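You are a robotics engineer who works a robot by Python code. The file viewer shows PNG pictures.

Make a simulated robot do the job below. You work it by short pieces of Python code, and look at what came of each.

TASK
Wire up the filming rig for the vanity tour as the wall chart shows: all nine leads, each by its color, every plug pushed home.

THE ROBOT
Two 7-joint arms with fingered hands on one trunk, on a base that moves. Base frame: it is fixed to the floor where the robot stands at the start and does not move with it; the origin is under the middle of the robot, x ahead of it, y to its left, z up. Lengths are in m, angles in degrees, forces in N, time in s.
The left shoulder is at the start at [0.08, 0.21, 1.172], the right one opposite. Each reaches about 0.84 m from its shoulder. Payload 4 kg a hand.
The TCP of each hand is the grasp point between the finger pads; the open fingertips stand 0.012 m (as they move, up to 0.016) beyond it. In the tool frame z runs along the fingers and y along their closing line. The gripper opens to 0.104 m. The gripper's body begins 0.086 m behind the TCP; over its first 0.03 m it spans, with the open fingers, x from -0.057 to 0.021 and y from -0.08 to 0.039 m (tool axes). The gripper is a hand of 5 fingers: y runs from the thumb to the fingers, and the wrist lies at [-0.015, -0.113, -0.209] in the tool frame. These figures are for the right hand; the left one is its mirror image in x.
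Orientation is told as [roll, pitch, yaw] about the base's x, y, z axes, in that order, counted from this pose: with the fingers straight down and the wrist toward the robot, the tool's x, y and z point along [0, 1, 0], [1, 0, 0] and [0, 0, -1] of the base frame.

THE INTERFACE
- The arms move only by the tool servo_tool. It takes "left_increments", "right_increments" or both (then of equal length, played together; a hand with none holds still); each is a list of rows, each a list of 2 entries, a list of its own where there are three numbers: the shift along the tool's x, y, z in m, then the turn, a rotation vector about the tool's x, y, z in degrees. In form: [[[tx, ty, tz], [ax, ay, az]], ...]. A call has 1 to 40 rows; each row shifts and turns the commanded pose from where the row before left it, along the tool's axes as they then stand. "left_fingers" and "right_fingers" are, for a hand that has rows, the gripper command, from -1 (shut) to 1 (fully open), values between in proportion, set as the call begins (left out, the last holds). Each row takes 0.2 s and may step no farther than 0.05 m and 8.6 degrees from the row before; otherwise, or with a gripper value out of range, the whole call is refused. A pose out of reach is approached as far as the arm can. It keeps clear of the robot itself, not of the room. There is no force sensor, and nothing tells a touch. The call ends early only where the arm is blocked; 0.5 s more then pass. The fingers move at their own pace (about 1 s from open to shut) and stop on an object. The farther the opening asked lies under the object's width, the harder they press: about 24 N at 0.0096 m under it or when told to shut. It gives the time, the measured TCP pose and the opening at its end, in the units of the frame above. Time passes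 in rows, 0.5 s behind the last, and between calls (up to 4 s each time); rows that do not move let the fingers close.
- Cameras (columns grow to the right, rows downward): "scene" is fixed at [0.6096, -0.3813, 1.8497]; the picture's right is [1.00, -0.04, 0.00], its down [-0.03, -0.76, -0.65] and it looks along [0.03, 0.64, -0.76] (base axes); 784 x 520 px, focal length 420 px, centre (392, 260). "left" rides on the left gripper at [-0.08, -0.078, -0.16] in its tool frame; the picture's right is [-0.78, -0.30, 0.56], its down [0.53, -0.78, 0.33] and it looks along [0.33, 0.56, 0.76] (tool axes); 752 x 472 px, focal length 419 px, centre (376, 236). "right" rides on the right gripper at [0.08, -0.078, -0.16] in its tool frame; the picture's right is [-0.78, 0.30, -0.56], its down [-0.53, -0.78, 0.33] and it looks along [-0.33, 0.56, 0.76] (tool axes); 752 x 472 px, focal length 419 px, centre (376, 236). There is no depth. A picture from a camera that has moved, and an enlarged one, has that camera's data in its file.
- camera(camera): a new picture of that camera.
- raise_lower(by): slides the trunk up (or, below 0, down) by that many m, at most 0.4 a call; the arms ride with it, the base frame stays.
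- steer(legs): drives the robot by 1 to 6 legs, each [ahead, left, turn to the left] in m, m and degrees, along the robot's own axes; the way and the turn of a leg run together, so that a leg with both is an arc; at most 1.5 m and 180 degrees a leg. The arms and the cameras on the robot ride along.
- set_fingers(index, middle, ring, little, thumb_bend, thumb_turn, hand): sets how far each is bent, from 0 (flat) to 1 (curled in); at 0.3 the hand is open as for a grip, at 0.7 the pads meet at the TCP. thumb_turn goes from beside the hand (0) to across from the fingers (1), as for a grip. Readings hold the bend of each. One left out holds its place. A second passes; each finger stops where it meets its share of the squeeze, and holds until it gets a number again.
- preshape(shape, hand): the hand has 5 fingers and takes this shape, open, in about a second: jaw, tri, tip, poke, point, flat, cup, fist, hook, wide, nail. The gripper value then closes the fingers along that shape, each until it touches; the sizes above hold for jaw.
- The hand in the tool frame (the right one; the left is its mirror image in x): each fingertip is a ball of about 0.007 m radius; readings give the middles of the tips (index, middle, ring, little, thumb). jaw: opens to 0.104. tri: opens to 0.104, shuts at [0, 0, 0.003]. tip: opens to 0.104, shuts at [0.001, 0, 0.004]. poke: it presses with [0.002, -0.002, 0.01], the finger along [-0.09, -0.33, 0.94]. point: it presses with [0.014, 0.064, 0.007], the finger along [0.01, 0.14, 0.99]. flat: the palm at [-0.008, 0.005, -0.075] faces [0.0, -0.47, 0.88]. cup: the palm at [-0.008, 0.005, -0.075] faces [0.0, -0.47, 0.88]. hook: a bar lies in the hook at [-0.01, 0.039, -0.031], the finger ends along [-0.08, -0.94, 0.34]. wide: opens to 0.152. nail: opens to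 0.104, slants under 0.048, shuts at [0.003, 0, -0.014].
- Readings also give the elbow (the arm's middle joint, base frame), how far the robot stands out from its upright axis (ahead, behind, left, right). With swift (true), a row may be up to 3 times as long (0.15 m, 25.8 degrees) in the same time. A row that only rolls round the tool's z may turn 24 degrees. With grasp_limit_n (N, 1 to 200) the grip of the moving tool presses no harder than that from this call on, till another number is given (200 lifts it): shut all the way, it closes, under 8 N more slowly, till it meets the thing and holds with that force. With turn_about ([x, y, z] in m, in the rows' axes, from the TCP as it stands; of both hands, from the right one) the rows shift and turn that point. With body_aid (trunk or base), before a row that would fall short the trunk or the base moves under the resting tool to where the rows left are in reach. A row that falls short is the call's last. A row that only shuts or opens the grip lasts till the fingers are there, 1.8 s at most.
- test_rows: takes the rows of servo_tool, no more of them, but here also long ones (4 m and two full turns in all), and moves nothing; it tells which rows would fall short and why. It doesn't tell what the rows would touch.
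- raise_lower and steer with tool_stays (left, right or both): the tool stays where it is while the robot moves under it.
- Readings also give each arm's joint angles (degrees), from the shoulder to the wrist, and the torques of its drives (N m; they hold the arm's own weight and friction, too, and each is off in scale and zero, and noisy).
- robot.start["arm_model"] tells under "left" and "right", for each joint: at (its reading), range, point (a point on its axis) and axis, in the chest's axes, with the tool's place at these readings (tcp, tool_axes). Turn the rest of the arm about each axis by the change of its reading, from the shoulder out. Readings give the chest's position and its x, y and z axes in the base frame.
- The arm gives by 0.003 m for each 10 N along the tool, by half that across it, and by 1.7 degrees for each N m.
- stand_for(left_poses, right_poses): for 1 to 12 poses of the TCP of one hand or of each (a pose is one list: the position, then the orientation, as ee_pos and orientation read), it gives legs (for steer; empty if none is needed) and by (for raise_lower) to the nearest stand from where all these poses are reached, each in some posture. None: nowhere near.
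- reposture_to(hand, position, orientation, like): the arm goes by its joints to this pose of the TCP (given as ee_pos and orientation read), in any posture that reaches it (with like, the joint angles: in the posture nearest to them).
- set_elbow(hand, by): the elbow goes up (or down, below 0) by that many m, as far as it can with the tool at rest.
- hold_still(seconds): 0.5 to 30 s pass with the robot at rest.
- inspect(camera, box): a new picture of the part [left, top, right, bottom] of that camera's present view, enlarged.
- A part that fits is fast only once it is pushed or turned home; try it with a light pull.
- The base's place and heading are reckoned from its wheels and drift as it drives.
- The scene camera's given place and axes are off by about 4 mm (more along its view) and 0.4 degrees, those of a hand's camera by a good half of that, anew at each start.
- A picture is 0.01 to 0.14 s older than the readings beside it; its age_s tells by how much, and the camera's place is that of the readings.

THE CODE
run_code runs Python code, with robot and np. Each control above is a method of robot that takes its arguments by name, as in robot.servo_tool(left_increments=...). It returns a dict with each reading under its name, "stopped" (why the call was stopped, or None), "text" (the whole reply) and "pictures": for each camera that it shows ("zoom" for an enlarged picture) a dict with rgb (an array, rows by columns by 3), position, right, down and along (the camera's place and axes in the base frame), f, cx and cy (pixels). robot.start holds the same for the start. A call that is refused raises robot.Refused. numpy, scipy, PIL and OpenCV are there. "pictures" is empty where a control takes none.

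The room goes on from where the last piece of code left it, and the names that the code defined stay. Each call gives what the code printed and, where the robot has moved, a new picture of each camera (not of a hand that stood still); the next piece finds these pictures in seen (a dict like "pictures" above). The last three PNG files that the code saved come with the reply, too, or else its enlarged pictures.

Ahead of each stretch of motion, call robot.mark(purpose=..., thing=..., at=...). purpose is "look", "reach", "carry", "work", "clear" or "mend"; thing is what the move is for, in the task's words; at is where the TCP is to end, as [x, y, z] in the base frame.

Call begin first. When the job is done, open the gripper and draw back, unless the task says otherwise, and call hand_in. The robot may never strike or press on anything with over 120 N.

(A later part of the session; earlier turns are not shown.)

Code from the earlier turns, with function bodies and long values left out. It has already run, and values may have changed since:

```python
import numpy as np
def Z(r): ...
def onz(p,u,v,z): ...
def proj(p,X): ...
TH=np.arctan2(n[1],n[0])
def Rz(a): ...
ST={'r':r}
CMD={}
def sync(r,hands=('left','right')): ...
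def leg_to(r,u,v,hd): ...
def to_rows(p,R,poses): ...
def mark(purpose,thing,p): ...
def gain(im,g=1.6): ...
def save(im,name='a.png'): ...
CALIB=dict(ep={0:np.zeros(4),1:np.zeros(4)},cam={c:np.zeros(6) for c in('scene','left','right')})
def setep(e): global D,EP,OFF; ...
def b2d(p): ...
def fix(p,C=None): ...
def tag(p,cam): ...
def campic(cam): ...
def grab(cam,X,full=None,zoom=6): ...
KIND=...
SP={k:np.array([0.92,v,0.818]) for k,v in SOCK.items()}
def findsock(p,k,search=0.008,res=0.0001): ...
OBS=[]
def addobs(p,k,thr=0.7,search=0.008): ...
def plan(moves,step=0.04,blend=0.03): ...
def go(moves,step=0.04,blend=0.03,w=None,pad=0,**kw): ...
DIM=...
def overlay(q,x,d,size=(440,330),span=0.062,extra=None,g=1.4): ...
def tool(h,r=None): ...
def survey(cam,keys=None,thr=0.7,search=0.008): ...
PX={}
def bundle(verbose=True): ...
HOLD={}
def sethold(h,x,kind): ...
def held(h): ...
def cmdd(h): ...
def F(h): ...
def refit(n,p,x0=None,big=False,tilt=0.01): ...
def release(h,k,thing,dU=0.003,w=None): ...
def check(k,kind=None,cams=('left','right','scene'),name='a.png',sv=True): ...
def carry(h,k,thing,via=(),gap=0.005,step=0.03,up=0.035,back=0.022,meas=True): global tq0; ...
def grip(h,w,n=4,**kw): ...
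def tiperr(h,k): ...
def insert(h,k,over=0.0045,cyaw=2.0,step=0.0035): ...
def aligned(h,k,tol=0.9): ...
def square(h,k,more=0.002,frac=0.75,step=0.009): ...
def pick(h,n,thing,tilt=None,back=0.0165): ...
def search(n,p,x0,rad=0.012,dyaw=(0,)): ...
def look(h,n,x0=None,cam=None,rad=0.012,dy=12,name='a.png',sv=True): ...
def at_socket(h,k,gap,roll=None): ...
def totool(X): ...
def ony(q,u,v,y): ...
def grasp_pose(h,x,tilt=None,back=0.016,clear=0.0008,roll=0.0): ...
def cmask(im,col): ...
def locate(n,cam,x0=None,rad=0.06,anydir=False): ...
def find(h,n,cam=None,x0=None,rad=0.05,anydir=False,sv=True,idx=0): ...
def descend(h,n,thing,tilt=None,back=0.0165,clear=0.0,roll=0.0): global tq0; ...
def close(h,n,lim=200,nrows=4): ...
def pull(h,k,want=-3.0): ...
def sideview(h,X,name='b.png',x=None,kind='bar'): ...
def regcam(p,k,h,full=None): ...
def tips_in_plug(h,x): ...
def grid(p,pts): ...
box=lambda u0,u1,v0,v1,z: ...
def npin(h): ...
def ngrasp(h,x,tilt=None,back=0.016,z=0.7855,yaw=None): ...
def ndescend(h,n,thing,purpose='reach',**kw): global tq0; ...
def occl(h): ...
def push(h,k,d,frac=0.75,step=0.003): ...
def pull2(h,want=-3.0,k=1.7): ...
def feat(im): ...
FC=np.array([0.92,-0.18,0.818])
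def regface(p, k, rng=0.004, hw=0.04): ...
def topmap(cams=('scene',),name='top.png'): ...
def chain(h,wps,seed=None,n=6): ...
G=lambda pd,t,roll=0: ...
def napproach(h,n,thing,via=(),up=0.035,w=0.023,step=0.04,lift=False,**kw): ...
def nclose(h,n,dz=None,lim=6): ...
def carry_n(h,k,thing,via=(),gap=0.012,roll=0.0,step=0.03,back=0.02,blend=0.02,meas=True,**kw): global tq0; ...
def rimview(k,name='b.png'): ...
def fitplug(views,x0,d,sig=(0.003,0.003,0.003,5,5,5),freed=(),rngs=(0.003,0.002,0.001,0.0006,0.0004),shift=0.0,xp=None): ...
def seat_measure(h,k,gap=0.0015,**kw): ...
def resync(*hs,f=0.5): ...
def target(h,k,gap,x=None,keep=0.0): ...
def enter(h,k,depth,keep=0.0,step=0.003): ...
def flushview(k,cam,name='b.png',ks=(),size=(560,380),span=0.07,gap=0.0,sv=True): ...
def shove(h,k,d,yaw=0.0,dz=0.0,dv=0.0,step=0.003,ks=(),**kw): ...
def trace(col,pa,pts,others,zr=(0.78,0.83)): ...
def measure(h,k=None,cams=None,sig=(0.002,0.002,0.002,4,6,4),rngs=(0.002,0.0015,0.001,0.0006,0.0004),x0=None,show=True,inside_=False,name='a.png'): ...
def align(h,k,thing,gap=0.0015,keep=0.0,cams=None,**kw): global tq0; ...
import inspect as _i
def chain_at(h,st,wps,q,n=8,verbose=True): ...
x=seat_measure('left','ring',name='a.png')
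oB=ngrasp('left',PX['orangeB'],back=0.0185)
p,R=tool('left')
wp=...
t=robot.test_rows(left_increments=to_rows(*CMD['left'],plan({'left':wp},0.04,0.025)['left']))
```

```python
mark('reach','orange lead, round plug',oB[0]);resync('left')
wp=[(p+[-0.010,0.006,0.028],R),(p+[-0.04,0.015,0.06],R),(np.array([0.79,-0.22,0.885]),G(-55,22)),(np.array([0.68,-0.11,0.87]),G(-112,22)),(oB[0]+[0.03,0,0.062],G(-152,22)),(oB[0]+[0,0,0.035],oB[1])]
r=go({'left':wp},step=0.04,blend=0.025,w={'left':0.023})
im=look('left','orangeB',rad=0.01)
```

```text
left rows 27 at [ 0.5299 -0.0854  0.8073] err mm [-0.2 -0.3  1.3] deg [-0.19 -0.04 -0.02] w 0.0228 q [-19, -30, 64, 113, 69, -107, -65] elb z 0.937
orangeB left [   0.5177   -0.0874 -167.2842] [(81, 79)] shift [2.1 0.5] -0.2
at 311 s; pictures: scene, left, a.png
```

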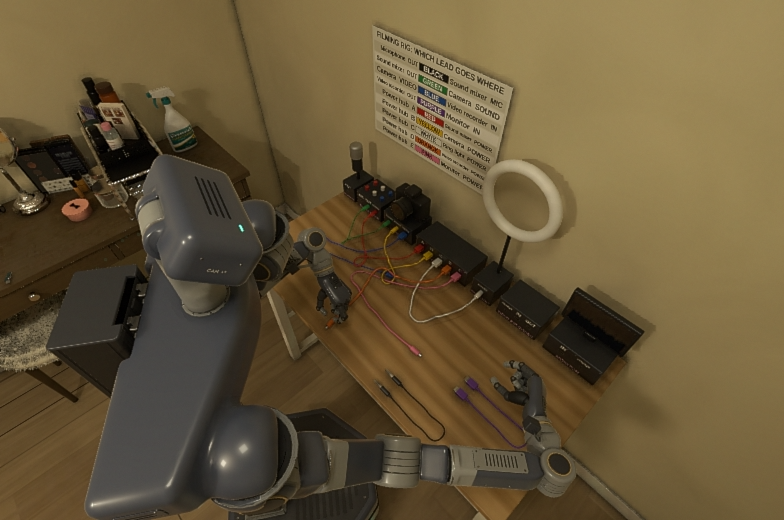

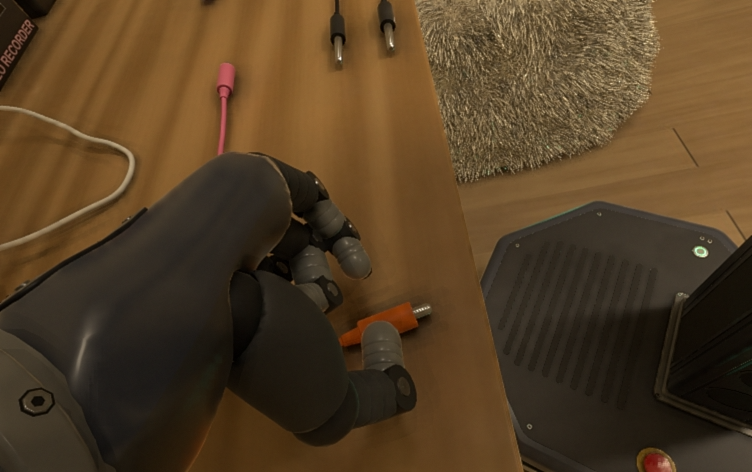

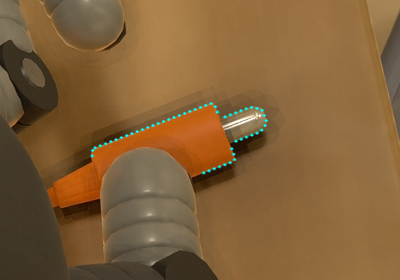

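```python
p1=campic('left');q=fix(p1);RUG1=p1
print(q['position'])
for uv in [(457,181),(520,173),(580,160),(630,118),(655,60),(658,20)]:
    print(uv,[onz(q,*uv,z).round(3).tolist() for z in (0.02,0.4)])
for uv in [(598,202),(500,240),(482,280),(715,232),(752,255),(520,455)]:
    print('base',uv,[onz(q,*uv,z).round(3).tolist() for z in (0.12,0.2)])
g=Z(robot.inspect(camera='left',box=[400,0,752,221]));RUG1z=tag(g,'left');save(gain(g['rgb'],1.2),'a.png')
g=Z(robot.inspect(camera='scene',box=[300,400,600,520]));save(gain(g['rgb'],1.6),'b.png')
```

```text
[ 0.4983 -0.0094  0.9855]
(457, 181) [[0.42, -0.762, 0.02], [0.451, -0.466, 0.4]]
(520, 173) [[0.249, -0.746, 0.02], [0.347, -0.456, 0.4]]
(580, 160) [[0.088, -0.749, 0.02], [0.25, -0.458, 0.4]]
(630, 118) [[-0.082, -0.859, 0.02], [0.147, -0.525, 0.4]]
(655, 60) [[-0.23, -1.064, 0.02], [0.057, -0.649, 0.4]]
(658, 20) [[-0.31, -1.24, 0.02], [0.008, -0.756, 0.4]]
base (598, 202) [[0.133, -0.545, 0.12], [0.167, -0.495, 0.2]]
base (500, 240) [[0.364, -0.492, 0.12], [0.377, -0.448, 0.2]]
base (482, 280) [[0.424, -0.401, 0.12], [0.431, -0.365, 0.2]]
base (715, 232) [[-0.054, -0.422, 0.12], [-0.003, -0.384, 0.2]]
base (752, 255) [[-0.091, -0.36, 0.12], [-0.037, -0.328, 0.2]]
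base (520, 455) [[0.43, -0.06, 0.12], [0.436, -0.055, 0.2]]
at 311 s; pictures: a.png, b.png
```

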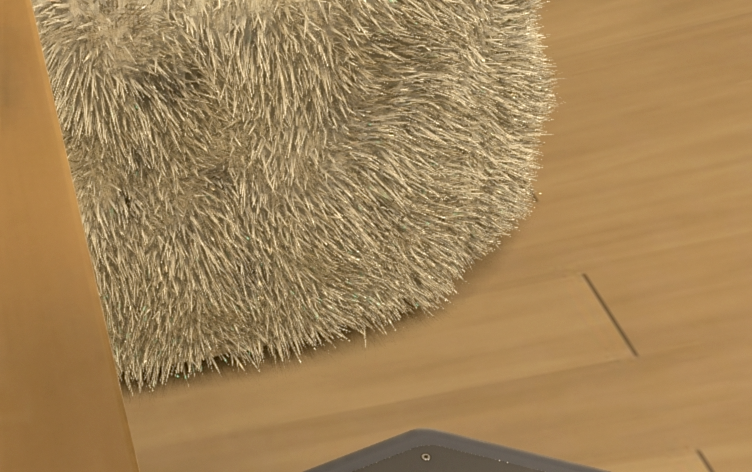

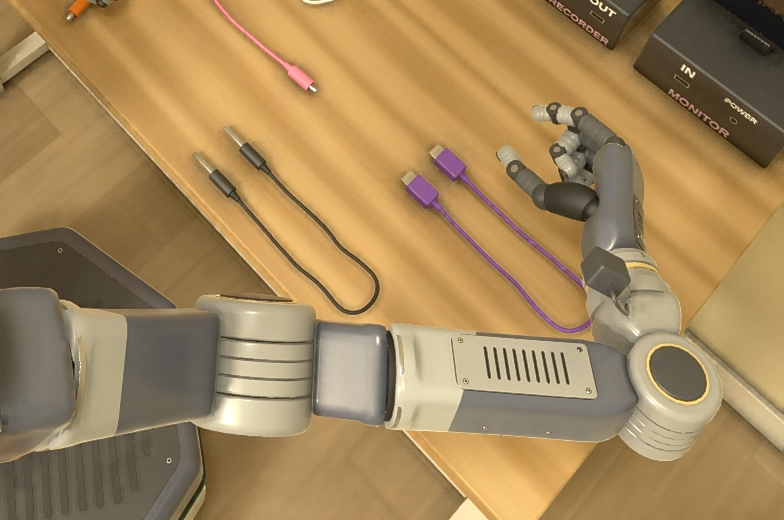

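```python
r=ndescend('left','orangeB','orange lead, round plug',back=0.0185)
x=nclose('left','orangeB')
RUG2z=tag(Z(robot.inspect(camera='left',box=[400,0,752,221])),'left')
```

```text
left rows 5 at [ 0.5335 -0.0851  0.7732] err mm [ 1.3 -0.4  2.2] deg [-0.1  -0.02  0.22] w 0.0232 q [-25, -36, 60, 107, 72, -96, -67] elb z 0.9509
tips [[0.5396, -0.1036, 0.7879], [0.5309, -0.0663, 0.7887]] F [ 1.2 -0.3 -4.9] [[-0.0038, 0.0194, -0.0142], [0.0092, -0.0041, -0.0475], [0.0243, -0.0075, -0.0555], [0.0365, -0.0085, -0.0617], [-0.0043, -0.0189, -0.015]]
left rows 1 at [ 0.5334 -0.0857  0.773 ] err mm [ 1.2 -1.   2.5] deg [-0.25 -0.26  0.32] w 0.0092 q [-24, -36, 60, 107, 72, -96, -67] elb z 0.9509
[-0.0037, 0.0099, -0.0143] [-0.0032, -0.0131, -0.0161] F [-0.1  1.8 -3.5]

plug [   0.5186   -0.0881    0.7881 -169.2489   -0.5687   -0.3817] [(91, 90)] vs guess [ 0.9 -0.6  1.6 -2.  -0.6 -0.4]
[[-17.3, 10.1, -0.5], [-17.5, -12.9, 0.7]]
at 314 s; pictures: scene, left, g.png
```

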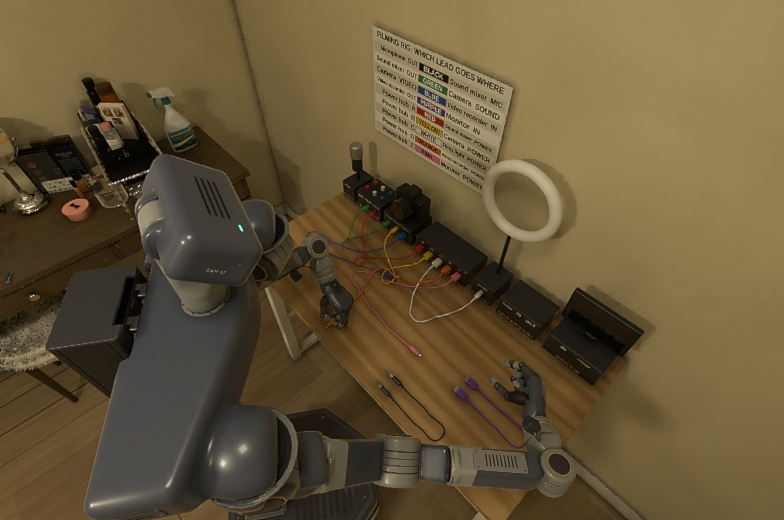

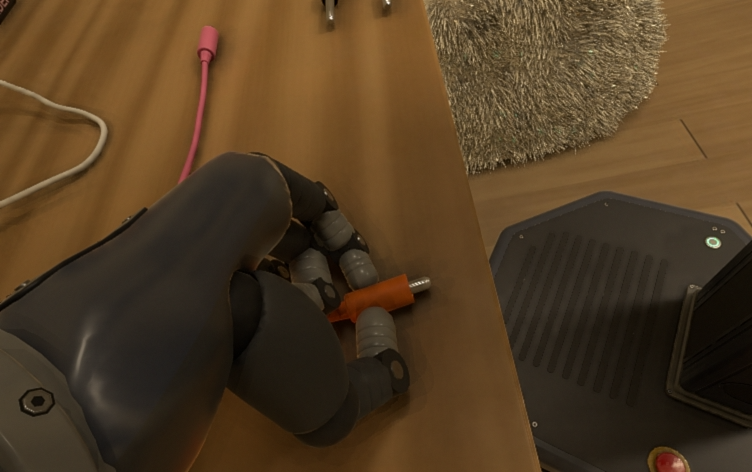

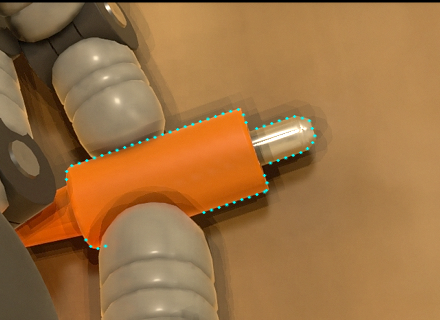

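```python
p,R=cmdd('left');mark('carry','orange lead, round plug to video recorder POWER',SP['recPWR']-[0.04,0,0.008])
r=go({'left':[(p+[0,0,0.025],R)]},step=0.01,w={'left':0.0},grasp_limit_n=11)
r=go({'left':[(p+[0.004,-0.02,0.05],R),(np.array([0.565,-0.185,0.85]),G(-145,22))]},step=0.025,blend=0.02,pad=1)
x=measure('left',None,cams=('left',),rngs=(0.004,0.003,0.002,0.001,0.0006),sig=(0.002,0.002,0.002,8,8,1),show=False);print(tips_in_plug('left',x))
RUG3=campic('left')
save(gain(robot.start['pictures']['right']['rgb'],1.3),'a.png')
```

```text
left rows 6 at [ 0.5331 -0.0847  0.7946] err mm [ 0.8 -0.  -0.9] deg [-0.1  -0.02  0.22] w 0.0068 q [-25, -36, 63, 110, 73, -99, -64] elb z 0.9602
left rows 9 at [ 0.5652 -0.1851  0.8509] err mm [ 0.2 -0.1  0.9] deg [-0.34  0.13 -0.06] w 0.0068 q [-22, -32, 50, 127, 63, -86, -28] elb z 0.9447

plug [   0.5505   -0.1929    0.8617 -147.1805   -0.2177   -0.981 ] [(88, 85)] vs guess [-1.9 -0.  -4.4  0.2 -0.2 -0.5]
[[-18.3  10.9   2.7]
 [-19.1 -12.3   3.8]]
at 318 s; pictures: scene, left, a.png
```

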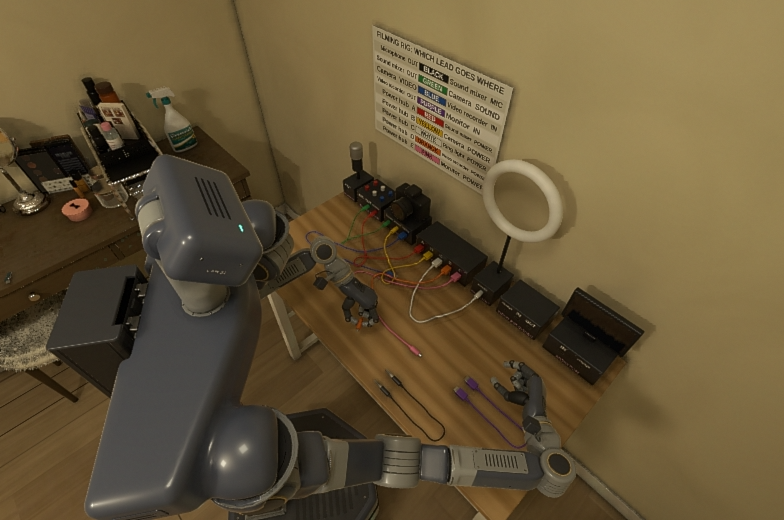

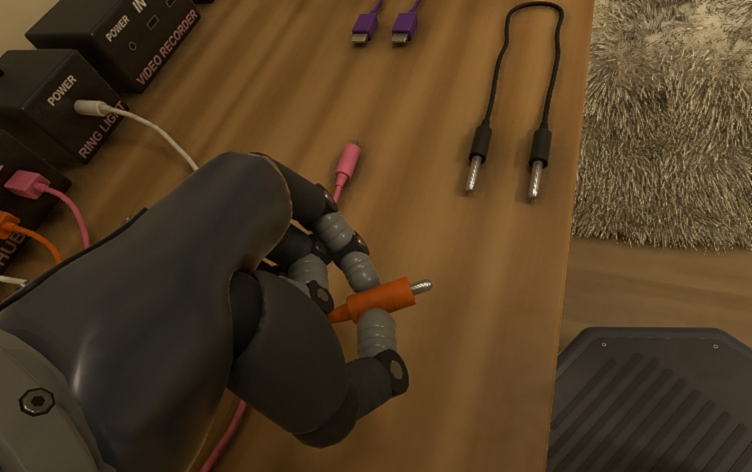

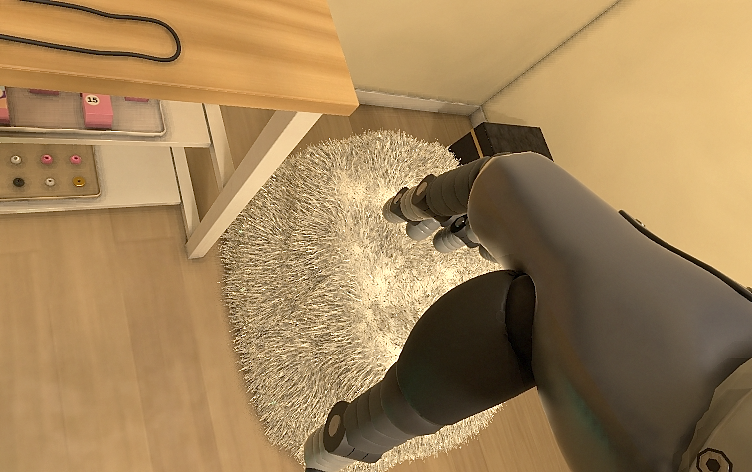

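```python
ps=dict(robot.start['pictures']['right']);ps['cam']='right';ps['ep']=0;q=fix(ps);print(q['position'])
for nm,uv,zs in [('corner skirting top',(478,107),(0.0,0.08)),('corner floor',(468,117),(0,)),('leg',(192,257),(0,)),('deskcorner',(358,108),(0.75,0.78))]+[('pouf',uv,(0.02,0.1,0.2,0.3)) for uv in [(220,245),(228,320),(245,395),(270,440),(300,460)]]:
    print(nm,uv,[onz(q,*uv,z).round(3).tolist() for z in zs])
q3=fix(RUG3);print(q3['position'])
for uv in [(572,238),(650,247),(750,250)]:
    print(uv,[onz(q3,*uv,z).round(3).tolist() for z in (0.02,0.1,0.2,0.3)])
for uv in [(590,328),(722,330),(556,360)]:
    print('base',uv,[onz(q3,*uv,z).round(3).tolist() for z in (0.12,0.16,0.2,0.25)])
```

```text
[ 0.2048 -0.3995  1.1527]
corner skirting top (478, 107) [[1.111, -2.219, 0.0], [1.048, -2.093, 0.08]]
corner floor (468, 117) [[1.044, -2.105, 0.0]]
leg (192, 257) [[0.512, -0.696, 0.0]]
deskcorner (358, 108) [[0.494, -0.757, 0.75], [0.473, -0.73, 0.78]]
pouf (220, 245) [[0.531, -0.769, 0.02], [0.508, -0.743, 0.1], [0.479, -0.71, 0.2], [0.45, -0.677, 0.3]]
pouf (228, 320) [[0.324, -0.747, 0.02], [0.316, -0.722, 0.1], [0.305, -0.691, 0.2], [0.295, -0.661, 0.3]]
pouf (245, 395) [[0.129, -0.748, 0.02], [0.134, -0.724, 0.1], [0.141, -0.693, 0.2], [0.147, -0.662, 0.3]]
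pouf (270, 440) [[0.004, -0.785, 0.02], [0.018, -0.758, 0.1], [0.036, -0.724, 0.2], [0.053, -0.69, 0.3]]
pouf (300, 460) [[-0.072, -0.849, 0.02], [-0.052, -0.817, 0.1], [-0.028, -0.778, 0.2], [-0.003, -0.738, 0.3]]
[ 0.508  -0.128   1.0286]
(572, 238) [[0.396, -0.746, 0.02], [0.405, -0.697, 0.1], [0.416, -0.636, 0.2], [0.427, -0.575, 0.3]]
(650, 247) [[0.222, -0.751, 0.02], [0.245, -0.702, 0.1], [0.273, -0.64, 0.2], [0.301, -0.578, 0.3]]
(750, 250) [[0.021, -0.78, 0.02], [0.06, -0.729, 0.1], [0.108, -0.664, 0.2], [0.156, -0.599, 0.3]]
base (590, 328) [[0.357, -0.476, 0.12], [0.363, -0.461, 0.16], [0.37, -0.446, 0.2], [0.378, -0.427, 0.25]]
base (722, 330) [[0.129, -0.526, 0.12], [0.146, -0.508, 0.16], [0.162, -0.491, 0.2], [0.183, -0.469, 0.25]]
base (556, 360) [[0.414, -0.395, 0.12], [0.418, -0.383, 0.16], [0.422, -0.371, 0.2], [0.427, -0.357, 0.25]]
at 318 s; pictures: none, as the robot has not moved
```

```python
def ride(h,st):
    x,y,th=ST['r']['robot x, y, heading'];c=b2d(np.r_[x,y,0]);hd=th-np.degrees(TH);p,R=tool(h);dR=Rz(st[2]-hd)
    return np.r_[st[:2],0]+dR@(p-np.r_[c[:2],0]),dR@R
pB=ngrasp('left',PX['pinkB'],back=0.0185);bl=grasp_pose('left',PX['blue2'])
for st in [(0.29,-0.40,-45,1.195),(0.27,-0.41,-38,1.195),(0.29,-0.41,-30,1.195)]:
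    print(st,'right rides to',ride('right',st)[0].round(3))
    chain_at('left',st,[ride('left',st),(np.array([0.70,-0.44,0.86]),G(-95,22)),(np.array([0.80,-0.44,0.84]),G(-35,22)),(SP['recPWR']-[0.015,0,0.012],G(2,22,-8)),(np.array([0.76,-0.38,0.86]),G(-55,22)),(pB[0]+[0,0,0.04],pB[1]),pB,(np.array([0.72,-0.5,0.86]),G(-70,22)),(SP['monPWR']-[0.012,0,0.012],G(2,22,-15)),(np.array([0.78,-0.45,0.89]),G(-45,35)),(np.array([0.78,-0.2,0.89]),G(-65,35)),bl,(np.array([0.78,-0.3,0.87]),G(-60,35)),(SP['recIN']-[0.012,0,-0.005],G(7,35))],ST['r']['left_joint angles'])
```

```text
(0.29, -0.4, -45, 1.195) right rides to [ 0.672 -0.824  0.924]
[ 0.621 -0.444  0.851] [-30. -35.  53. 127.  65. -81. -26.] 0.0 elb [ 0.43 -0.13  0.96] wr [ 0.66 -0.3   1.04] 0.23
[ 0.7  -0.44  0.86] [ 10. -34.  11. 137.   9. -62.  29.] 0.0 elb [ 0.34 -0.2   0.96] wr [ 0.59 -0.34  1.05] 0.18
[ 0.8  -0.44  0.84] [ 30.  -2. -31. 114. -42. -96.  97.] 0.0 elb [ 0.47 -0.29  0.9 ] wr [ 0.66 -0.48  1.03] 0.29
[ 0.905 -0.416  0.808] [   2.   23.   16.   83.  -42. -101.  119.] 0.0 elb [ 0.56 -0.38  0.91] wr [ 0.82 -0.51  1.01] 0.42
[ 0.76 -0.38  0.86] [ -1. -25.  13. 133. -23. -78.  76.] 0.0 elb [ 0.39 -0.21  0.93] wr [ 0.61 -0.37  1.05] 0.2
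[ 0.647 -0.315  0.811] [ 15. -65.  27. 131.  47. -31.   4.] 0.0 elb [ 0.25 -0.18  1.08] wr [ 0.53 -0.23  1.  ] 0.21
[ 0.647 -0.315  0.771] [ 48. -50.  21. 123.  55. -50. -30.] 0.0 elb [ 0.25 -0.33  1.02] wr [ 0.53 -0.23  0.96] 0.25
[ 0.72 -0.5   0.86] [ 50. -27. -49. 128. -40. -71.  61.] 0.0 elb [ 0.35 -0.3   0.93] wr [ 0.58 -0.45  1.05] 0.23
[ 0.908 -0.662  0.808] [-12.  54.  14.  36. -40. -96. 149.] 0.0 elb [ 0.62 -0.5   1.  ] wr [ 0.82 -0.73  1.02] 0.56
[ 0.78 -0.45  0.89] [-38. -16.  28. 129. -36. -90. 106.] 0.0 elb [ 0.47 -0.21  0.91] wr [ 0.61 -0.44  1.05] 0.22
[ 0.78 -0.2   0.89] [  5. -32.  74. 121.  59. -67.  15.] 0.0 elb [ 0.36 -0.22  0.94] wr [ 0.62 -0.13  1.05] 0.26
[ 0.78  -0.067  0.791] [-12. -36.  94.  84.  79. -61. -16.] 0.0 elb [ 0.38 -0.17  0.95] wr [0.62 0.01 0.95] 0.42
[ 0.78 -0.3   0.87] [ 32. -30.  27. 131.  28. -56.  31.] 0.0 elb [ 0.33 -0.28  0.94] wr [ 0.62 -0.24  1.03] 0.21
[ 0.908 -0.456  0.825] [   5.   26.   -5.   73.  -48. -107.  141.] 0.0 elb [ 0.58 -0.38  0.92] wr [ 0.79 -0.58  0.99] 0.46
(0.27, -0.41, -38, 1.195) right rides to [ 0.701 -0.784  0.924]
[ 0.604 -0.413  0.851] [-30. -35.  53. 127.  65. -81. -26.] 0.0 elb [ 0.38 -0.13  0.96] wr [ 0.63 -0.27  1.04] 0.23
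[ 0.7  -0.44  0.86] [ -8. -24.  20. 133.   9. -67.  33.] 0.0 elb [ 0.36 -0.2   0.93] wr [ 0.59 -0.34  1.05] 0.2
[ 0.8  -0.44  0.84] [ -1.   5.  -5. 108. -40. -96.  96.] 0.0 elb [ 0.46 -0.29  0.89] wr [ 0.66 -0.48  1.03] 0.32
[ 0.905 -0.416  0.808] [-22.  35.  47.  74. -59. -89. 113.] 0.0 elb [ 0.53 -0.44  0.94] wr [ 0.82 -0.51  1.01] 0.45
[ 0.76 -0.38  0.86] [-31. -19.  35. 128. -19. -83.  78.] 0.0 elb [ 0.41 -0.19  0.92] wr [ 0.61 -0.37  1.05] 0.23
[ 0.647 -0.315  0.811] [  4. -56.  28. 130.  37. -38.  15.] 0.0 elb [ 0.24 -0.15  1.04] wr [ 0.53 -0.23  1.  ] 0.22
[ 0.647 -0.315  0.771] [ 34. -45.  19. 122.  45. -48. -17.] 0.0 elb [ 0.24 -0.28  0.99] wr [ 0.53 -0.23  0.96] 0.25
[ 0.72 -0.5   0.86] [ 42. -13. -50. 123. -34. -78.  65.] 0.0 elb [ 0.38 -0.28  0.91] wr [ 0.58 -0.45  1.05] 0.25
[ 0.908 -0.662  0.808] [-14.  65.  13.  16. -41. -88. 154.] 0.0 elb [ 0.62 -0.5   1.05] wr [ 0.82 -0.73  1.02] 0.59
[ 0.78 -0.45  0.89] [-45.  -8.  35. 123. -35. -86.  99.] 0.0 elb [ 0.44 -0.24  0.9 ] wr [ 0.61 -0.44  1.05] 0.25
[ 0.78 -0.2   0.89] [-11. -25.  79. 119.  51. -69.  19.] 0.0 elb [ 0.36 -0.2   0.93] wr [ 0.62 -0.13  1.05] 0.27
[ 0.78  -0.067  0.791] [-26. -36.  94.  84.  77. -57. -11.] 0.0 elb [ 0.37 -0.14  0.95] wr [0.62 0.01 0.95] 0.42
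[ 0.78 -0.3   0.87] [ 14. -23.  32. 127.  21. -59.  39.] 0.0 elb [ 0.33 -0.25  0.93] wr [ 0.62 -0.24  1.03] 0.23
[ 0.908 -0.456  0.825] [-12.  33.  15.  64. -58. -99. 139.] 0.0 elb [ 0.55 -0.41  0.93] wr [ 0.79 -0.58  0.99] 0.49
(0.29, -0.41, -30, 1.195) right rides to [ 0.769 -0.72   0.924]
[ 0.621 -0.367  0.851] [-30. -35.  53. 127.  65. -81. -26.] 0.0 elb [ 0.36 -0.12  0.96] wr [ 0.63 -0.22  1.04] 0.23
[ 0.7  -0.44  0.86] [-16. -21.  14. 131.   3. -69.  37.] 0.0 elb [ 0.37 -0.18  0.92] wr [ 0.59 -0.34  1.05] 0.21
[ 0.8  -0.44  0.84] [-14.   8.  -4. 105. -41. -98.  99.] 0.0 elb [ 0.48 -0.28  0.9 ] wr [ 0.66 -0.48  1.03] 0.34
[ 0.905 -0.416  0.808] [-33.  39.  50.  71. -63. -88. 115.] 0.0 elb [ 0.53 -0.43  0.95] wr [ 0.82 -0.51  1.01] 0.47
[ 0.76 -0.38  0.86] [-42. -15.  33. 126. -24. -86.  81.] 0.0 elb [ 0.42 -0.18  0.91] wr [ 0.61 -0.37  1.05] 0.24
[ 0.647 -0.315  0.811] [ -9. -56.  23. 131.  22. -36.  29.] 0.0 elb [ 0.26 -0.11  1.04] wr [ 0.53 -0.23  1.  ] 0.21
[ 0.647 -0.315  0.771] [ 17. -47.  14. 124.  35. -40.  -4.] 0.0 elb [ 0.23 -0.22  1.01] wr [ 0.53 -0.23  0.96] 0.25
[ 0.72 -0.5   0.86] [ 40.  -9. -62. 120. -35. -83.  71.] 0.0 elb [ 0.41 -0.26  0.9 ] wr [ 0.58 -0.45  1.05] 0.27
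[ 0.908 -0.662  0.808] [-22.  77.  10.   2. -39. -81. 162.] 0.079 elb [ 0.64 -0.49  1.11] wr [ 0.83 -0.72  1.07] 0.6
[ 0.78 -0.45  0.89] [-51.  -3.  30. 120. -39. -88.  99.] 0.0 elb [ 0.45 -0.23  0.9 ] wr [ 0.61 -0.44  1.05] 0.26
[ 0.78 -0.2   0.89] [-13. -23.  70. 122.  46. -69.  21.] 0.0 elb [ 0.36 -0.2   0.92] wr [ 0.62 -0.13  1.05] 0.25
[ 0.78  -0.067  0.791] [-29. -32.  91.  89.  72. -58.  -9.] 0.0 elb [ 0.36 -0.14  0.94] wr [0.62 0.01 0.95] 0.4
[ 0.78 -0.3   0.87] [  9. -23.  23. 128.  13. -58.  44.] 0.0 elb [ 0.34 -0.23  0.93] wr [ 0.62 -0.24  1.03] 0.23
[ 0.908 -0.456  0.825] [ -22.   36.   14.   59.  -58. -100.  142.] 0.0 elb [ 0.56 -0.4   0.94] wr [ 0.79 -0.58  0.99] 0.5
at 318 s; pictures: none, as the robot has not moved
```

```python
leg=leg_to(ST['r'],0.28,-0.405,-41);print(leg)
r=robot.steer(legs=[leg]);print(r['stopped'],r['robot x, y, heading'],r['chest position']);sync(r)
CALIB['ep'][2]=CALIB['ep'][1].copy();setep(2)
print(b2d(np.r_[r['robot x, y, heading'][:2],0]),r['robot x, y, heading'][2]-np.degrees(TH))
print(tool('left')[0],tool('right')[0])
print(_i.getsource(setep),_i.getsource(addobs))
```

```text
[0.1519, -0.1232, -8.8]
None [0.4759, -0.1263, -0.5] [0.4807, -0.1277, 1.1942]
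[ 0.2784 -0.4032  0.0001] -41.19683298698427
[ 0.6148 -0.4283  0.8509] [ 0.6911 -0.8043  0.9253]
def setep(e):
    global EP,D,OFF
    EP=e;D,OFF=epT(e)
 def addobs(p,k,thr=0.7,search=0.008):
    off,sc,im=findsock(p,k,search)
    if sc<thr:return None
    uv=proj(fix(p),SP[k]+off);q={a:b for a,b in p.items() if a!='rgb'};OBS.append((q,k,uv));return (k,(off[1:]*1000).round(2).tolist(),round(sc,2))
at 320 s; pictures: scene, right, left
```

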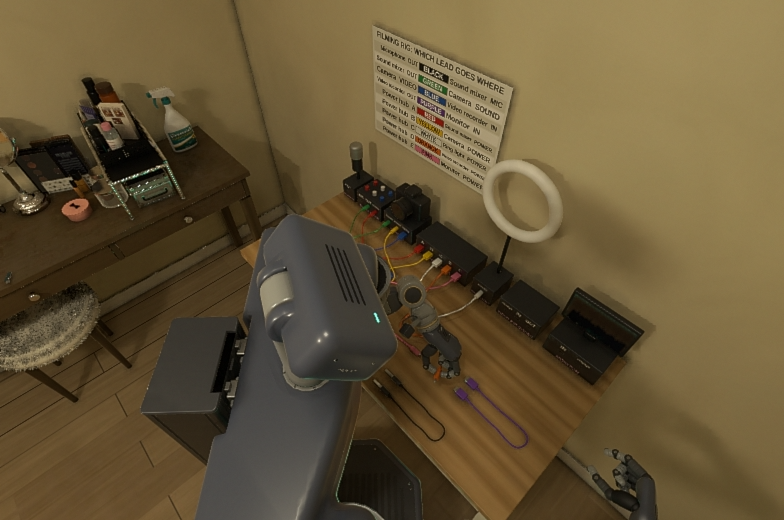

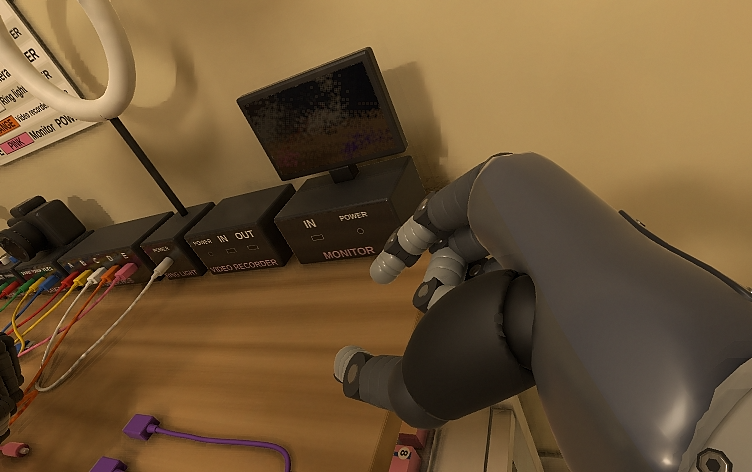

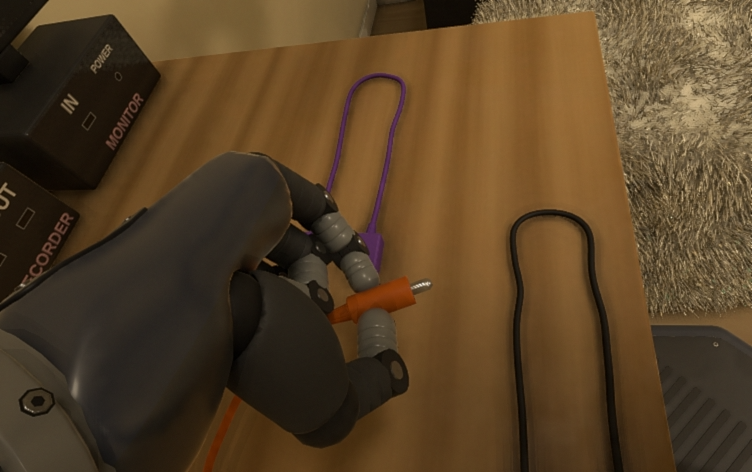

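```python
n0=len(OBS)
survey('left',['recOUT','monIN','monPWR'],0.7,0.02)
survey('right',['recPWR','recIN','recOUT','monIN','monPWR'],0.7,0.02)
e=bundle();print(e[n0:].round(2).tolist())
save(gain(campic('right')['rgb'],1.1)[:10,:10],'a.png')
print(tool('left')[0],tool('right')[0])
```

```text
left [('recOUT', [0.1, 0.76], 0.92), ('monIN', [0.43, 0.6], 0.93), ('monPWR', [0.32, 0.49], 0.93)]
right [('recPWR', [2.09, -1.06], 0.87), ('recIN', [1.97, -1.13], 0.88), ('recOUT', [1.92, -1.24], 0.88), ('monIN', [2.13, -1.5], 0.88), ('monPWR', [2.04, -1.69], 0.87)]
zs 0.8196938657027265 zplug 0.7862694885243382 chi 0.81
{0: [0.7, -6.1, 0.1, 6.1], 1: [-1.5, -4.0, -0.2, 4.6], 2: [-2.1, -3.2, 0.1, 3.5]} {'scene': [2.7, 3.2, 1.1, 2.6, -0.8, -7.9], 'left': [-0.5, 0.7, -1.5, -4.8, 3.4, -7.8], 'right': [-2.7, 1.6, 3.4, -5.1, -3.4, -1.9]}
rms mm {'scene': 0.137, 'left': 0.19, 'right': 0.265}
[[0.32, 0.57], [0.42, 0.17], [0.34, 0.11], [-0.06, -0.32], [-0.29, -0.33], [-0.23, -0.4], [0.12, -0.63], [0.2, -0.77]]
[ 0.6156 -0.4286  0.8507] [ 0.6924 -0.8045  0.9251]
at 320 s; pictures: a.png
```

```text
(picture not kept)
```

```python
print(FC,{k:SP[k].round(4).tolist() for k in SP})
for cam,ks in (('right',['recPWR','recIN','recOUT','monIN','monPWR']),('left',['monIN','monPWR'])):
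    full=campic(cam)
    for k in ks:
        g=grab(cam,SP[k],full,6 if cam=='right' else 4);qg=fix(g)
        off,sc,_=findsock(g,k,0.006);dd,s2=regface(g,k,0.004)
        qq=dict(qg,position=qg['position']+dd);uv=proj(qg,SP[k]+off)
        ray=qq['along']+qq['right']*(uv[0]-qq['cx'])/qq['f']+qq['down']*(uv[1]-qq['cy'])/qq['f'];X=qq['position']+ray*(0.92-qq['position'][0])/ray[0]
        print(cam,k,round(sc,2),round(s2,2),'rim in face frame - SP',((X-SP[k])*1000).round(2))
save(np.zeros((8,8,3),np.uint8),'a.png')
```

```text
[ 0.92  -0.18   0.818] {'mic': [0.92, 0.3088, 0.8197], 'mixMIC': [0.92, 0.2338, 0.8197], 'mixOUT': [0.92, 0.1936, 0.8197], 'mixPWR': [0.92, 0.1536, 0.8197], 'camSND': [0.92, 0.0837, 0.8197], 'camPWR': [0.92, 0.0438, 0.8197], 'camVID': [0.92, 0.0038, 0.8197], 'A': [0.92, -0.0761, 0.8197], 'B': [0.92, -0.1159, 0.8197], 'C': [0.92, -0.156, 0.8197], 'D': [0.92, -0.196, 0.8197], 'E': [0.92, -0.236, 0.8197], 'ring': [0.92, -0.3261, 0.8197], 'recPWR': [0.92, -0.4158, 0.8197], 'recIN': [0.92, -0.4555, 0.8197], 'recOUT': [0.92, -0.4956, 0.8197], 'monIN': [0.92, -0.6009, 0.8197], 'monPWR': [0.92, -0.6609, 0.8197]}
right recPWR 0.88 0.92 rim in face frame - SP [ 0.   -0.08  1.12]
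right recIN 0.89 0.94 rim in face frame - SP [ 0.   -0.43  1.13]
right recOUT 0.89 0.94 rim in face frame - SP [ 0.   -0.4   0.99]
right monIN 0.89 0.95 rim in face frame - SP [ 0.   -0.39  0.95]
right monPWR 0.87 0.94 rim in face frame - SP [ 0.   -0.28  1.09]
left monIN 0.96 0.97 rim in face frame - SP [ 0.   -0.85  0.82]
left monPWR 0.95 0.97 rim in face frame - SP [ 0.   -0.88  1.03]
at 320 s; pictures: a.png
```

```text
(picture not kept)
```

```python
FC=FC+np.array([0,0.0005,-0.001])
x=measure('left',None,cams=('left',),rngs=(0.003,0.002,0.001,0.0006),sig=(0.002,0.002,0.002,8,8,1),show=False);print(tips_in_plug('left',x))
sync(ST['r'])
via=[(np.array([0.665,-0.445,0.838]),G(-125,22)),(np.array([0.735,-0.46,0.83]),G(-80,22)),(np.array([0.82,-0.44,0.822]),G(-28,22))]
wp=via+[(np.array([0.875,-0.416,0.81]),G(0,22)),(np.array([0.905,-0.416,0.806]),G(0,22))]
s=chain('left',wp)
t=robot.test_rows(left_increments=to_rows(*CMD['left'],plan({'left':wp},0.03,0.02)['left']));print(t['text'])
```

```text
plug [   0.6      -0.4342    0.8613 -155.5296   -0.1791   -1.2234] [(88, 85)] vs guess [ 0.1 -0.3 -0.1  0.8  0.3  0.2]
[[-18.1  10.9   2.9]
 [-19.3 -12.3   4.1]]
[ 0.665 -0.445  0.838] [-12. -32.  36. 129.  43. -67.  -4.] 0.0 elb [ 0.37 -0.17  0.95] wr [ 0.62 -0.3   1.03]
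[ 0.735 -0.46   0.83 ] [  2. -22.   4. 126. -13. -65.  55.] 0.0 elb [ 0.38 -0.22  0.92] wr [ 0.61 -0.39  1.02]
[ 0.82  -0.44   0.822] [  5.   5.  -7. 104. -41. -97. 103.] 0.0 elb [ 0.49 -0.3   0.89] wr [ 0.69 -0.5   1.01]
[ 0.875 -0.416  0.81 ] [   6.   22.   -2.   82.  -43. -107.  123.] 0.0 elb [ 0.56 -0.35  0.91] wr [ 0.78 -0.53  1.  ]
[ 0.905 -0.416  0.806] [   8.   26.   -1.   75.  -43. -104.  122.] 0.0 elb [ 0.57 -0.36  0.92] wr [ 0.81 -0.53  0.99]
every row is in reach
left fingertips at the last pose, as now bent (base frame): [[0.949, 0.28, 0.819], [0.936, 0.253, 0.855], [0.924, 0.239, 0.856], [0.914, 0.23, 0.856], [0.963, 0.262, 0.82]]
at 320 s; pictures: scene, 1376_zoom.png
```

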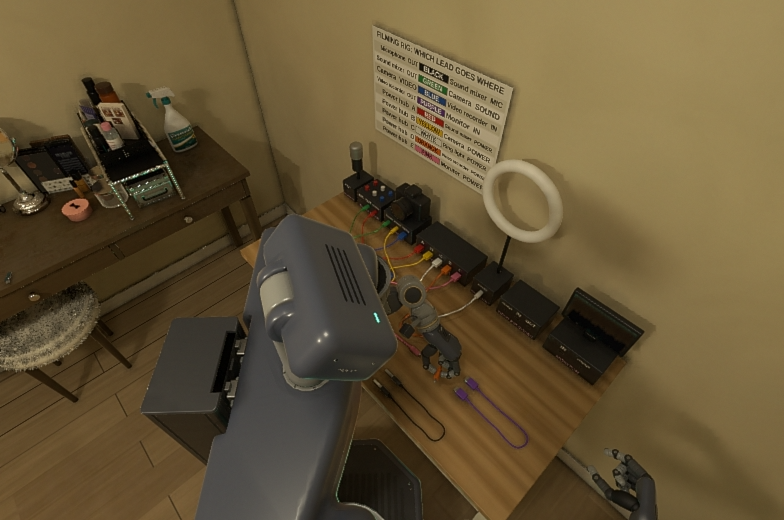

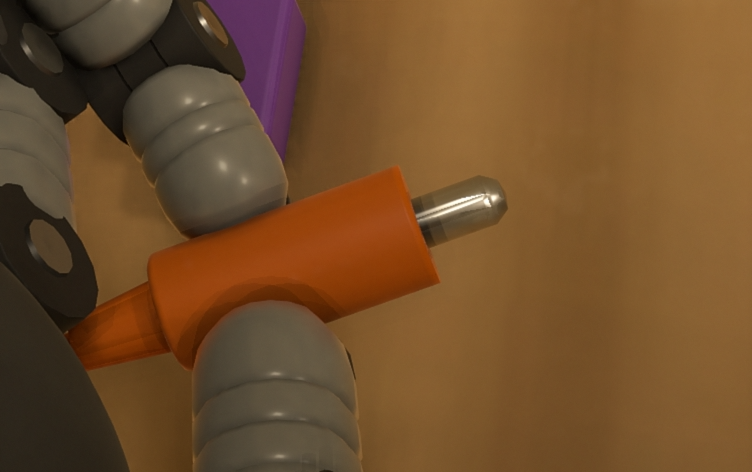

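```python
t_,M_,k_=HOLD['left'];x=held('left');x[2]+=0.0025;sethold('left',x,k_)
x=carry_n('left','recPWR','orange lead, round plug to video recorder POWER',via=via,gap=0.008,roll=-6,back=0.014,step=0.03,w={'left':0.0},grasp_limit_n=14)
```

```text
to [ 0.8864 -0.4159  0.8065] y axis [-0.0232  0.9943 -0.1045] z axis [ 0.3775 -0.0881 -0.9218]
left rows 31 at [ 0.8861 -0.4148  0.8048] err mm [-0.3  1.1 -1.7] deg [-0.1  -0.06 -0.13] w 0.0052 q [9, 21, -1, 84, -38, -105, 123] elb z 0.9074
 left reg [1.5 0.3] mm (face 0.63) right reg [0.3 0.3] mm (rim 0.87)
plug [ 0.9007 -0.4142  0.8164 -1.8219  2.0568 -7.568 ] [(88, 72), (37, 26)] vs guess [-1.9  0.6 -1.6 -1.7  2.  -0.4]
  tip - socket mm [-10.31   1.41  -3.01] body gap 19.3
[[-16.8, 10.2, 1.6], [-16.3, -12.0, 3.8]]
at 327 s; pictures: scene, left, a.png
```

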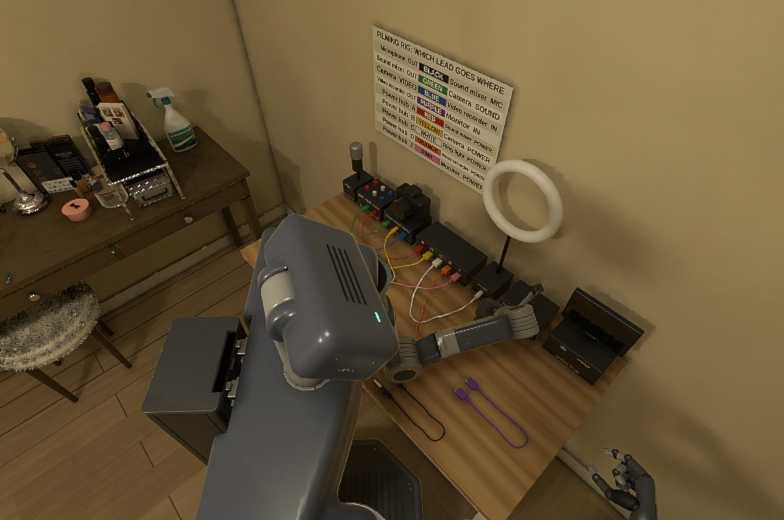

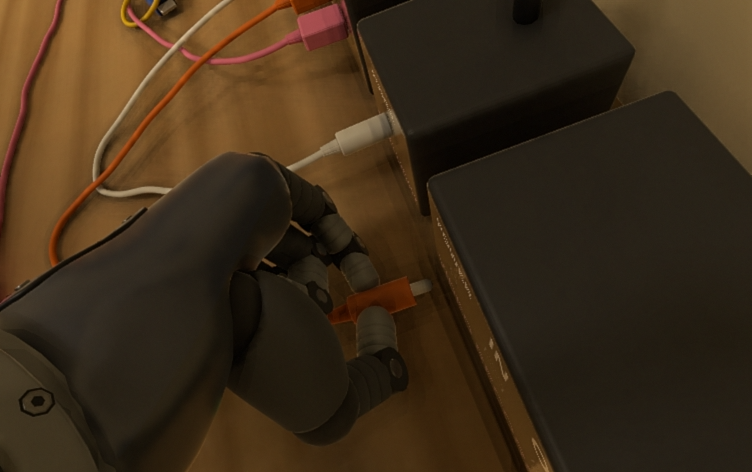

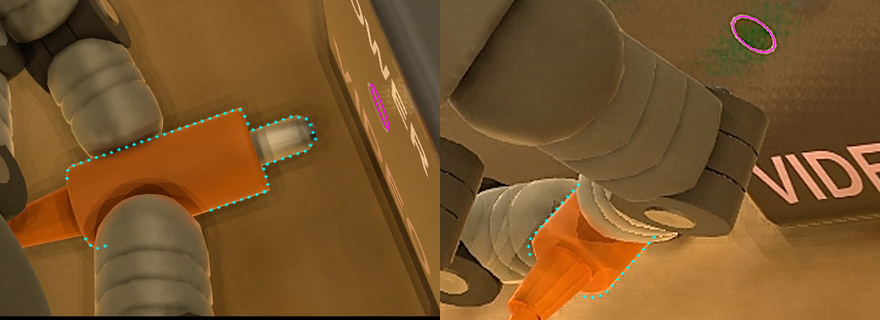

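```python
x=align('left','recPWR','orange lead, round plug into video recorder POWER',gap=0.0025,keep=0.3,cams=('left','right'))
```

```text
left rows 2 at [ 0.8943 -0.4179  0.8084] err mm [ 0.4 -0.1 -1.7] deg [-0.09  0.09  0.23] w 0.0059 q [9, 25, 0, 80, -38, -106, 123] elb z 0.9131
 left reg None mm (face 0.41) right reg [0.6 0.3] mm (face 0.82)
plug [ 0.9087 -0.4179  0.8202  0.7553 -1.3879 -5.0393] [(89, 77), (40, 38)] vs guess [ 0.2 -2.2  0.6  1.3 -2.   2.5]
  tip - socket mm [-2.33 -1.95  0.29] body gap 11.32
[[-16.8, 11.5, 1.1], [-16.5, -12.3, 2.8]]
at 328 s; pictures: scene, left, a.png
```

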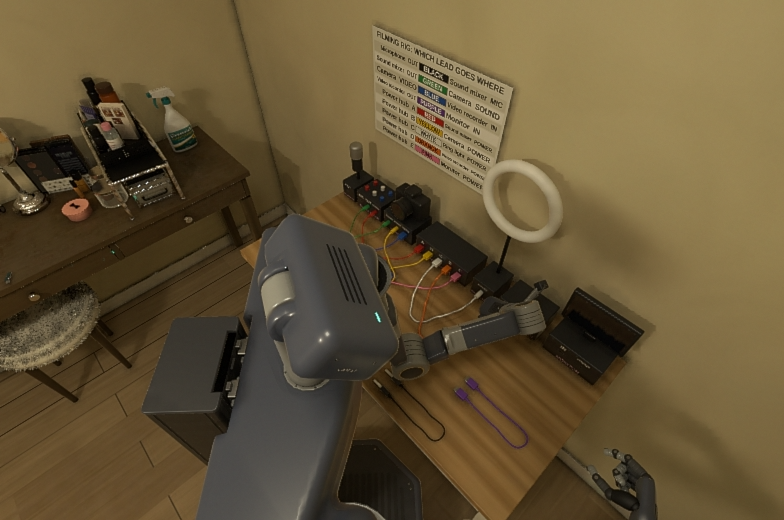

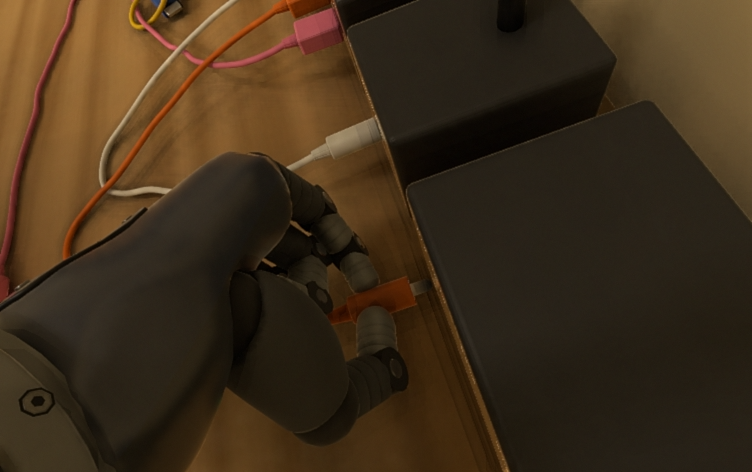

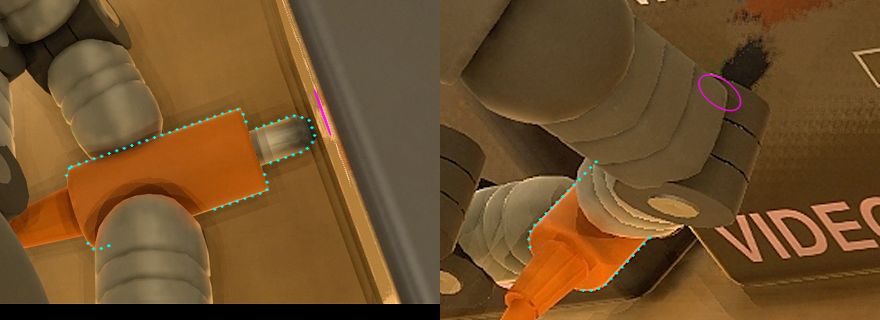

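```python
def refplugs(cam,ks,h=None,zoom=4.5,name='b.png'):
    full=campic(cam);ims=[];out=[]
    for k in ks:
        d=DIM[KIND[k]];p=grab(cam,SP[k]-[0.018,0,0],full,zoom)
        if p is None:continue
        p['occ']=(occl(h) if h else [])+[SP[k]+np.array([[a,b,cc] for a in(-0.003,0.035) for b in(-0.012,0.012) for cc in(-0.004,0.035)])]
        x,_,info,qq=fitplug([p],np.r_[SP[k],0,0,0],d,sig=(0.002,0.003,0.00001,3,1,1),shift=0.00001,rngs=(0.003,0.002,0.001,0.0006,0.0004))
        print(k,((x[:3]-SP[k])*1000).round(2),x[3:].round(1),info);out.append(x[:3]-SP[k])
        ims.append(overlay(qq[0],x,d,(400,300),0.066,None,1.7))
    save(np.hstack(ims),name);return out
o=refplugs('left',['ring','E'],'left')
g=grab('left',SP['recPWR'],None,4);print(regface(g,'recPWR',0.004),fix(g)['position'])
print([ (q['position'],q.get('shift')) for q in ST['qq']], fix(campic('left'))['position'])
```

```text
ring [ 0.77 -2.49 -0.  ] [ 2.6  0.5 -0. ] [(64, 64)]
E [ 0.71 -2.62  0.  ] [-2.2 -0.   0.5] [(79, 79)]
(array([-0.0009,  0.0016,  0.0015]), 0.41575926542282104) [ 0.9155 -0.4779  0.9936]
[(array([ 0.9155, -0.4779,  0.9936]), 0.008), (array([ 0.5747, -0.8966,  1.0436]), None)] [ 0.9155 -0.4779  0.9936]
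at 328 s; pictures: b.png
```

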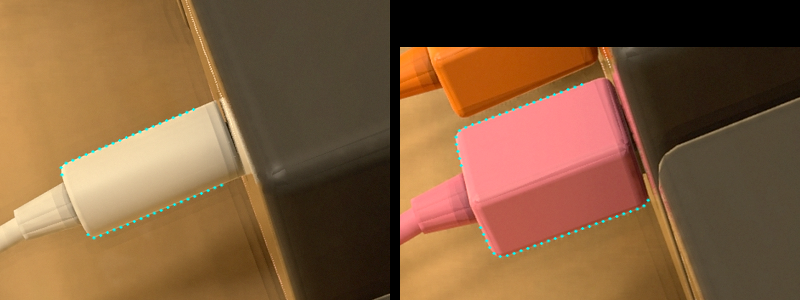

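```python
src=_i.getsource(measure).replace("def measure(h,k=None,","def measure(h,k=None,").replace("name='a.png'):","name='a.png',man=None):").replace("            if duv is not None:p['cx']","            if man and c in man:duv=(proj(dict(qg,position=qg['position']+man[c]),SP[k])-proj(qg,SP[k]))/qg['f'];how='manual'\n            if duv is not None:p['cx']")
print('man and' in src);MEASURE_SRC=src;exec(src)
x=measure('left','recPWR',cams=('left','right'),rngs=(0.003,0.002,0.001,0.0006,0.0004),man={'left':np.array([-0.0008,0.0023,0])});print(tips_in_plug('left',x))
```

```text
True
 left reg [1.5 1.8] mm (manual) right reg [0.6 0.3] mm (face 0.82)
plug [ 0.9091 -0.4169  0.8202  0.4359 -0.1915 -3.3762] [(91, 75), (41, 38)] vs guess [ 0.5  1.  -0.  -0.3  1.2  1.7]
  tip - socket mm [-1.87 -0.98  0.47] body gap 10.87
[[-17.4  10.4   1. ]
 [-16.8 -13.3   3.4]]
at 328 s; pictures: a.png
```

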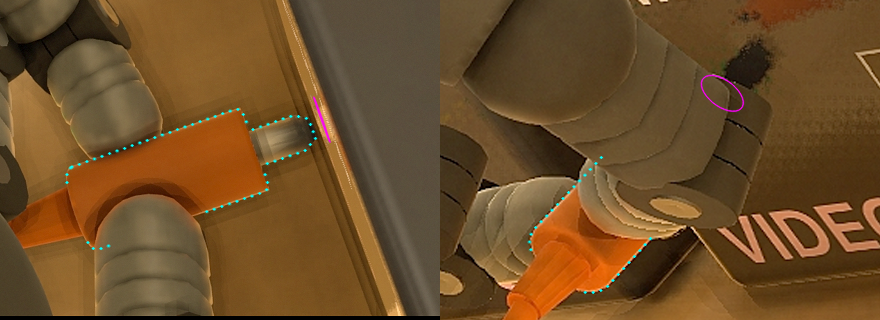

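```python
x=enter('left','recPWR',0.0048)
```

```text
left rows 6 at [ 0.8982 -0.4174  0.8094] err mm [-2.5 -0.8 -0.2] deg [0.01 0.29 0.06] w 0.006 q [10, 25, 0, 80, -38, -106, 122] elb z 0.9133
F [ 4.3 -0.1 -0.2]
 left reg None mm (none) right reg [0.6 0.3] mm (face 0.78)
plug [ 0.9133 -0.4163  0.8203  0.9887 -1.1086 -3.28  ] [(76, 65), (37, 35)] vs guess [-1.  -0.4  0.6  1.  -1.1  0.1]
  tip - socket mm [ 2.33 -0.26  0.39] body gap 6.67
[[-17.5, 10.4, 1.7], [-17.8, -12.0, 3.9]]
at 330 s; pictures: scene, left, b.png
```

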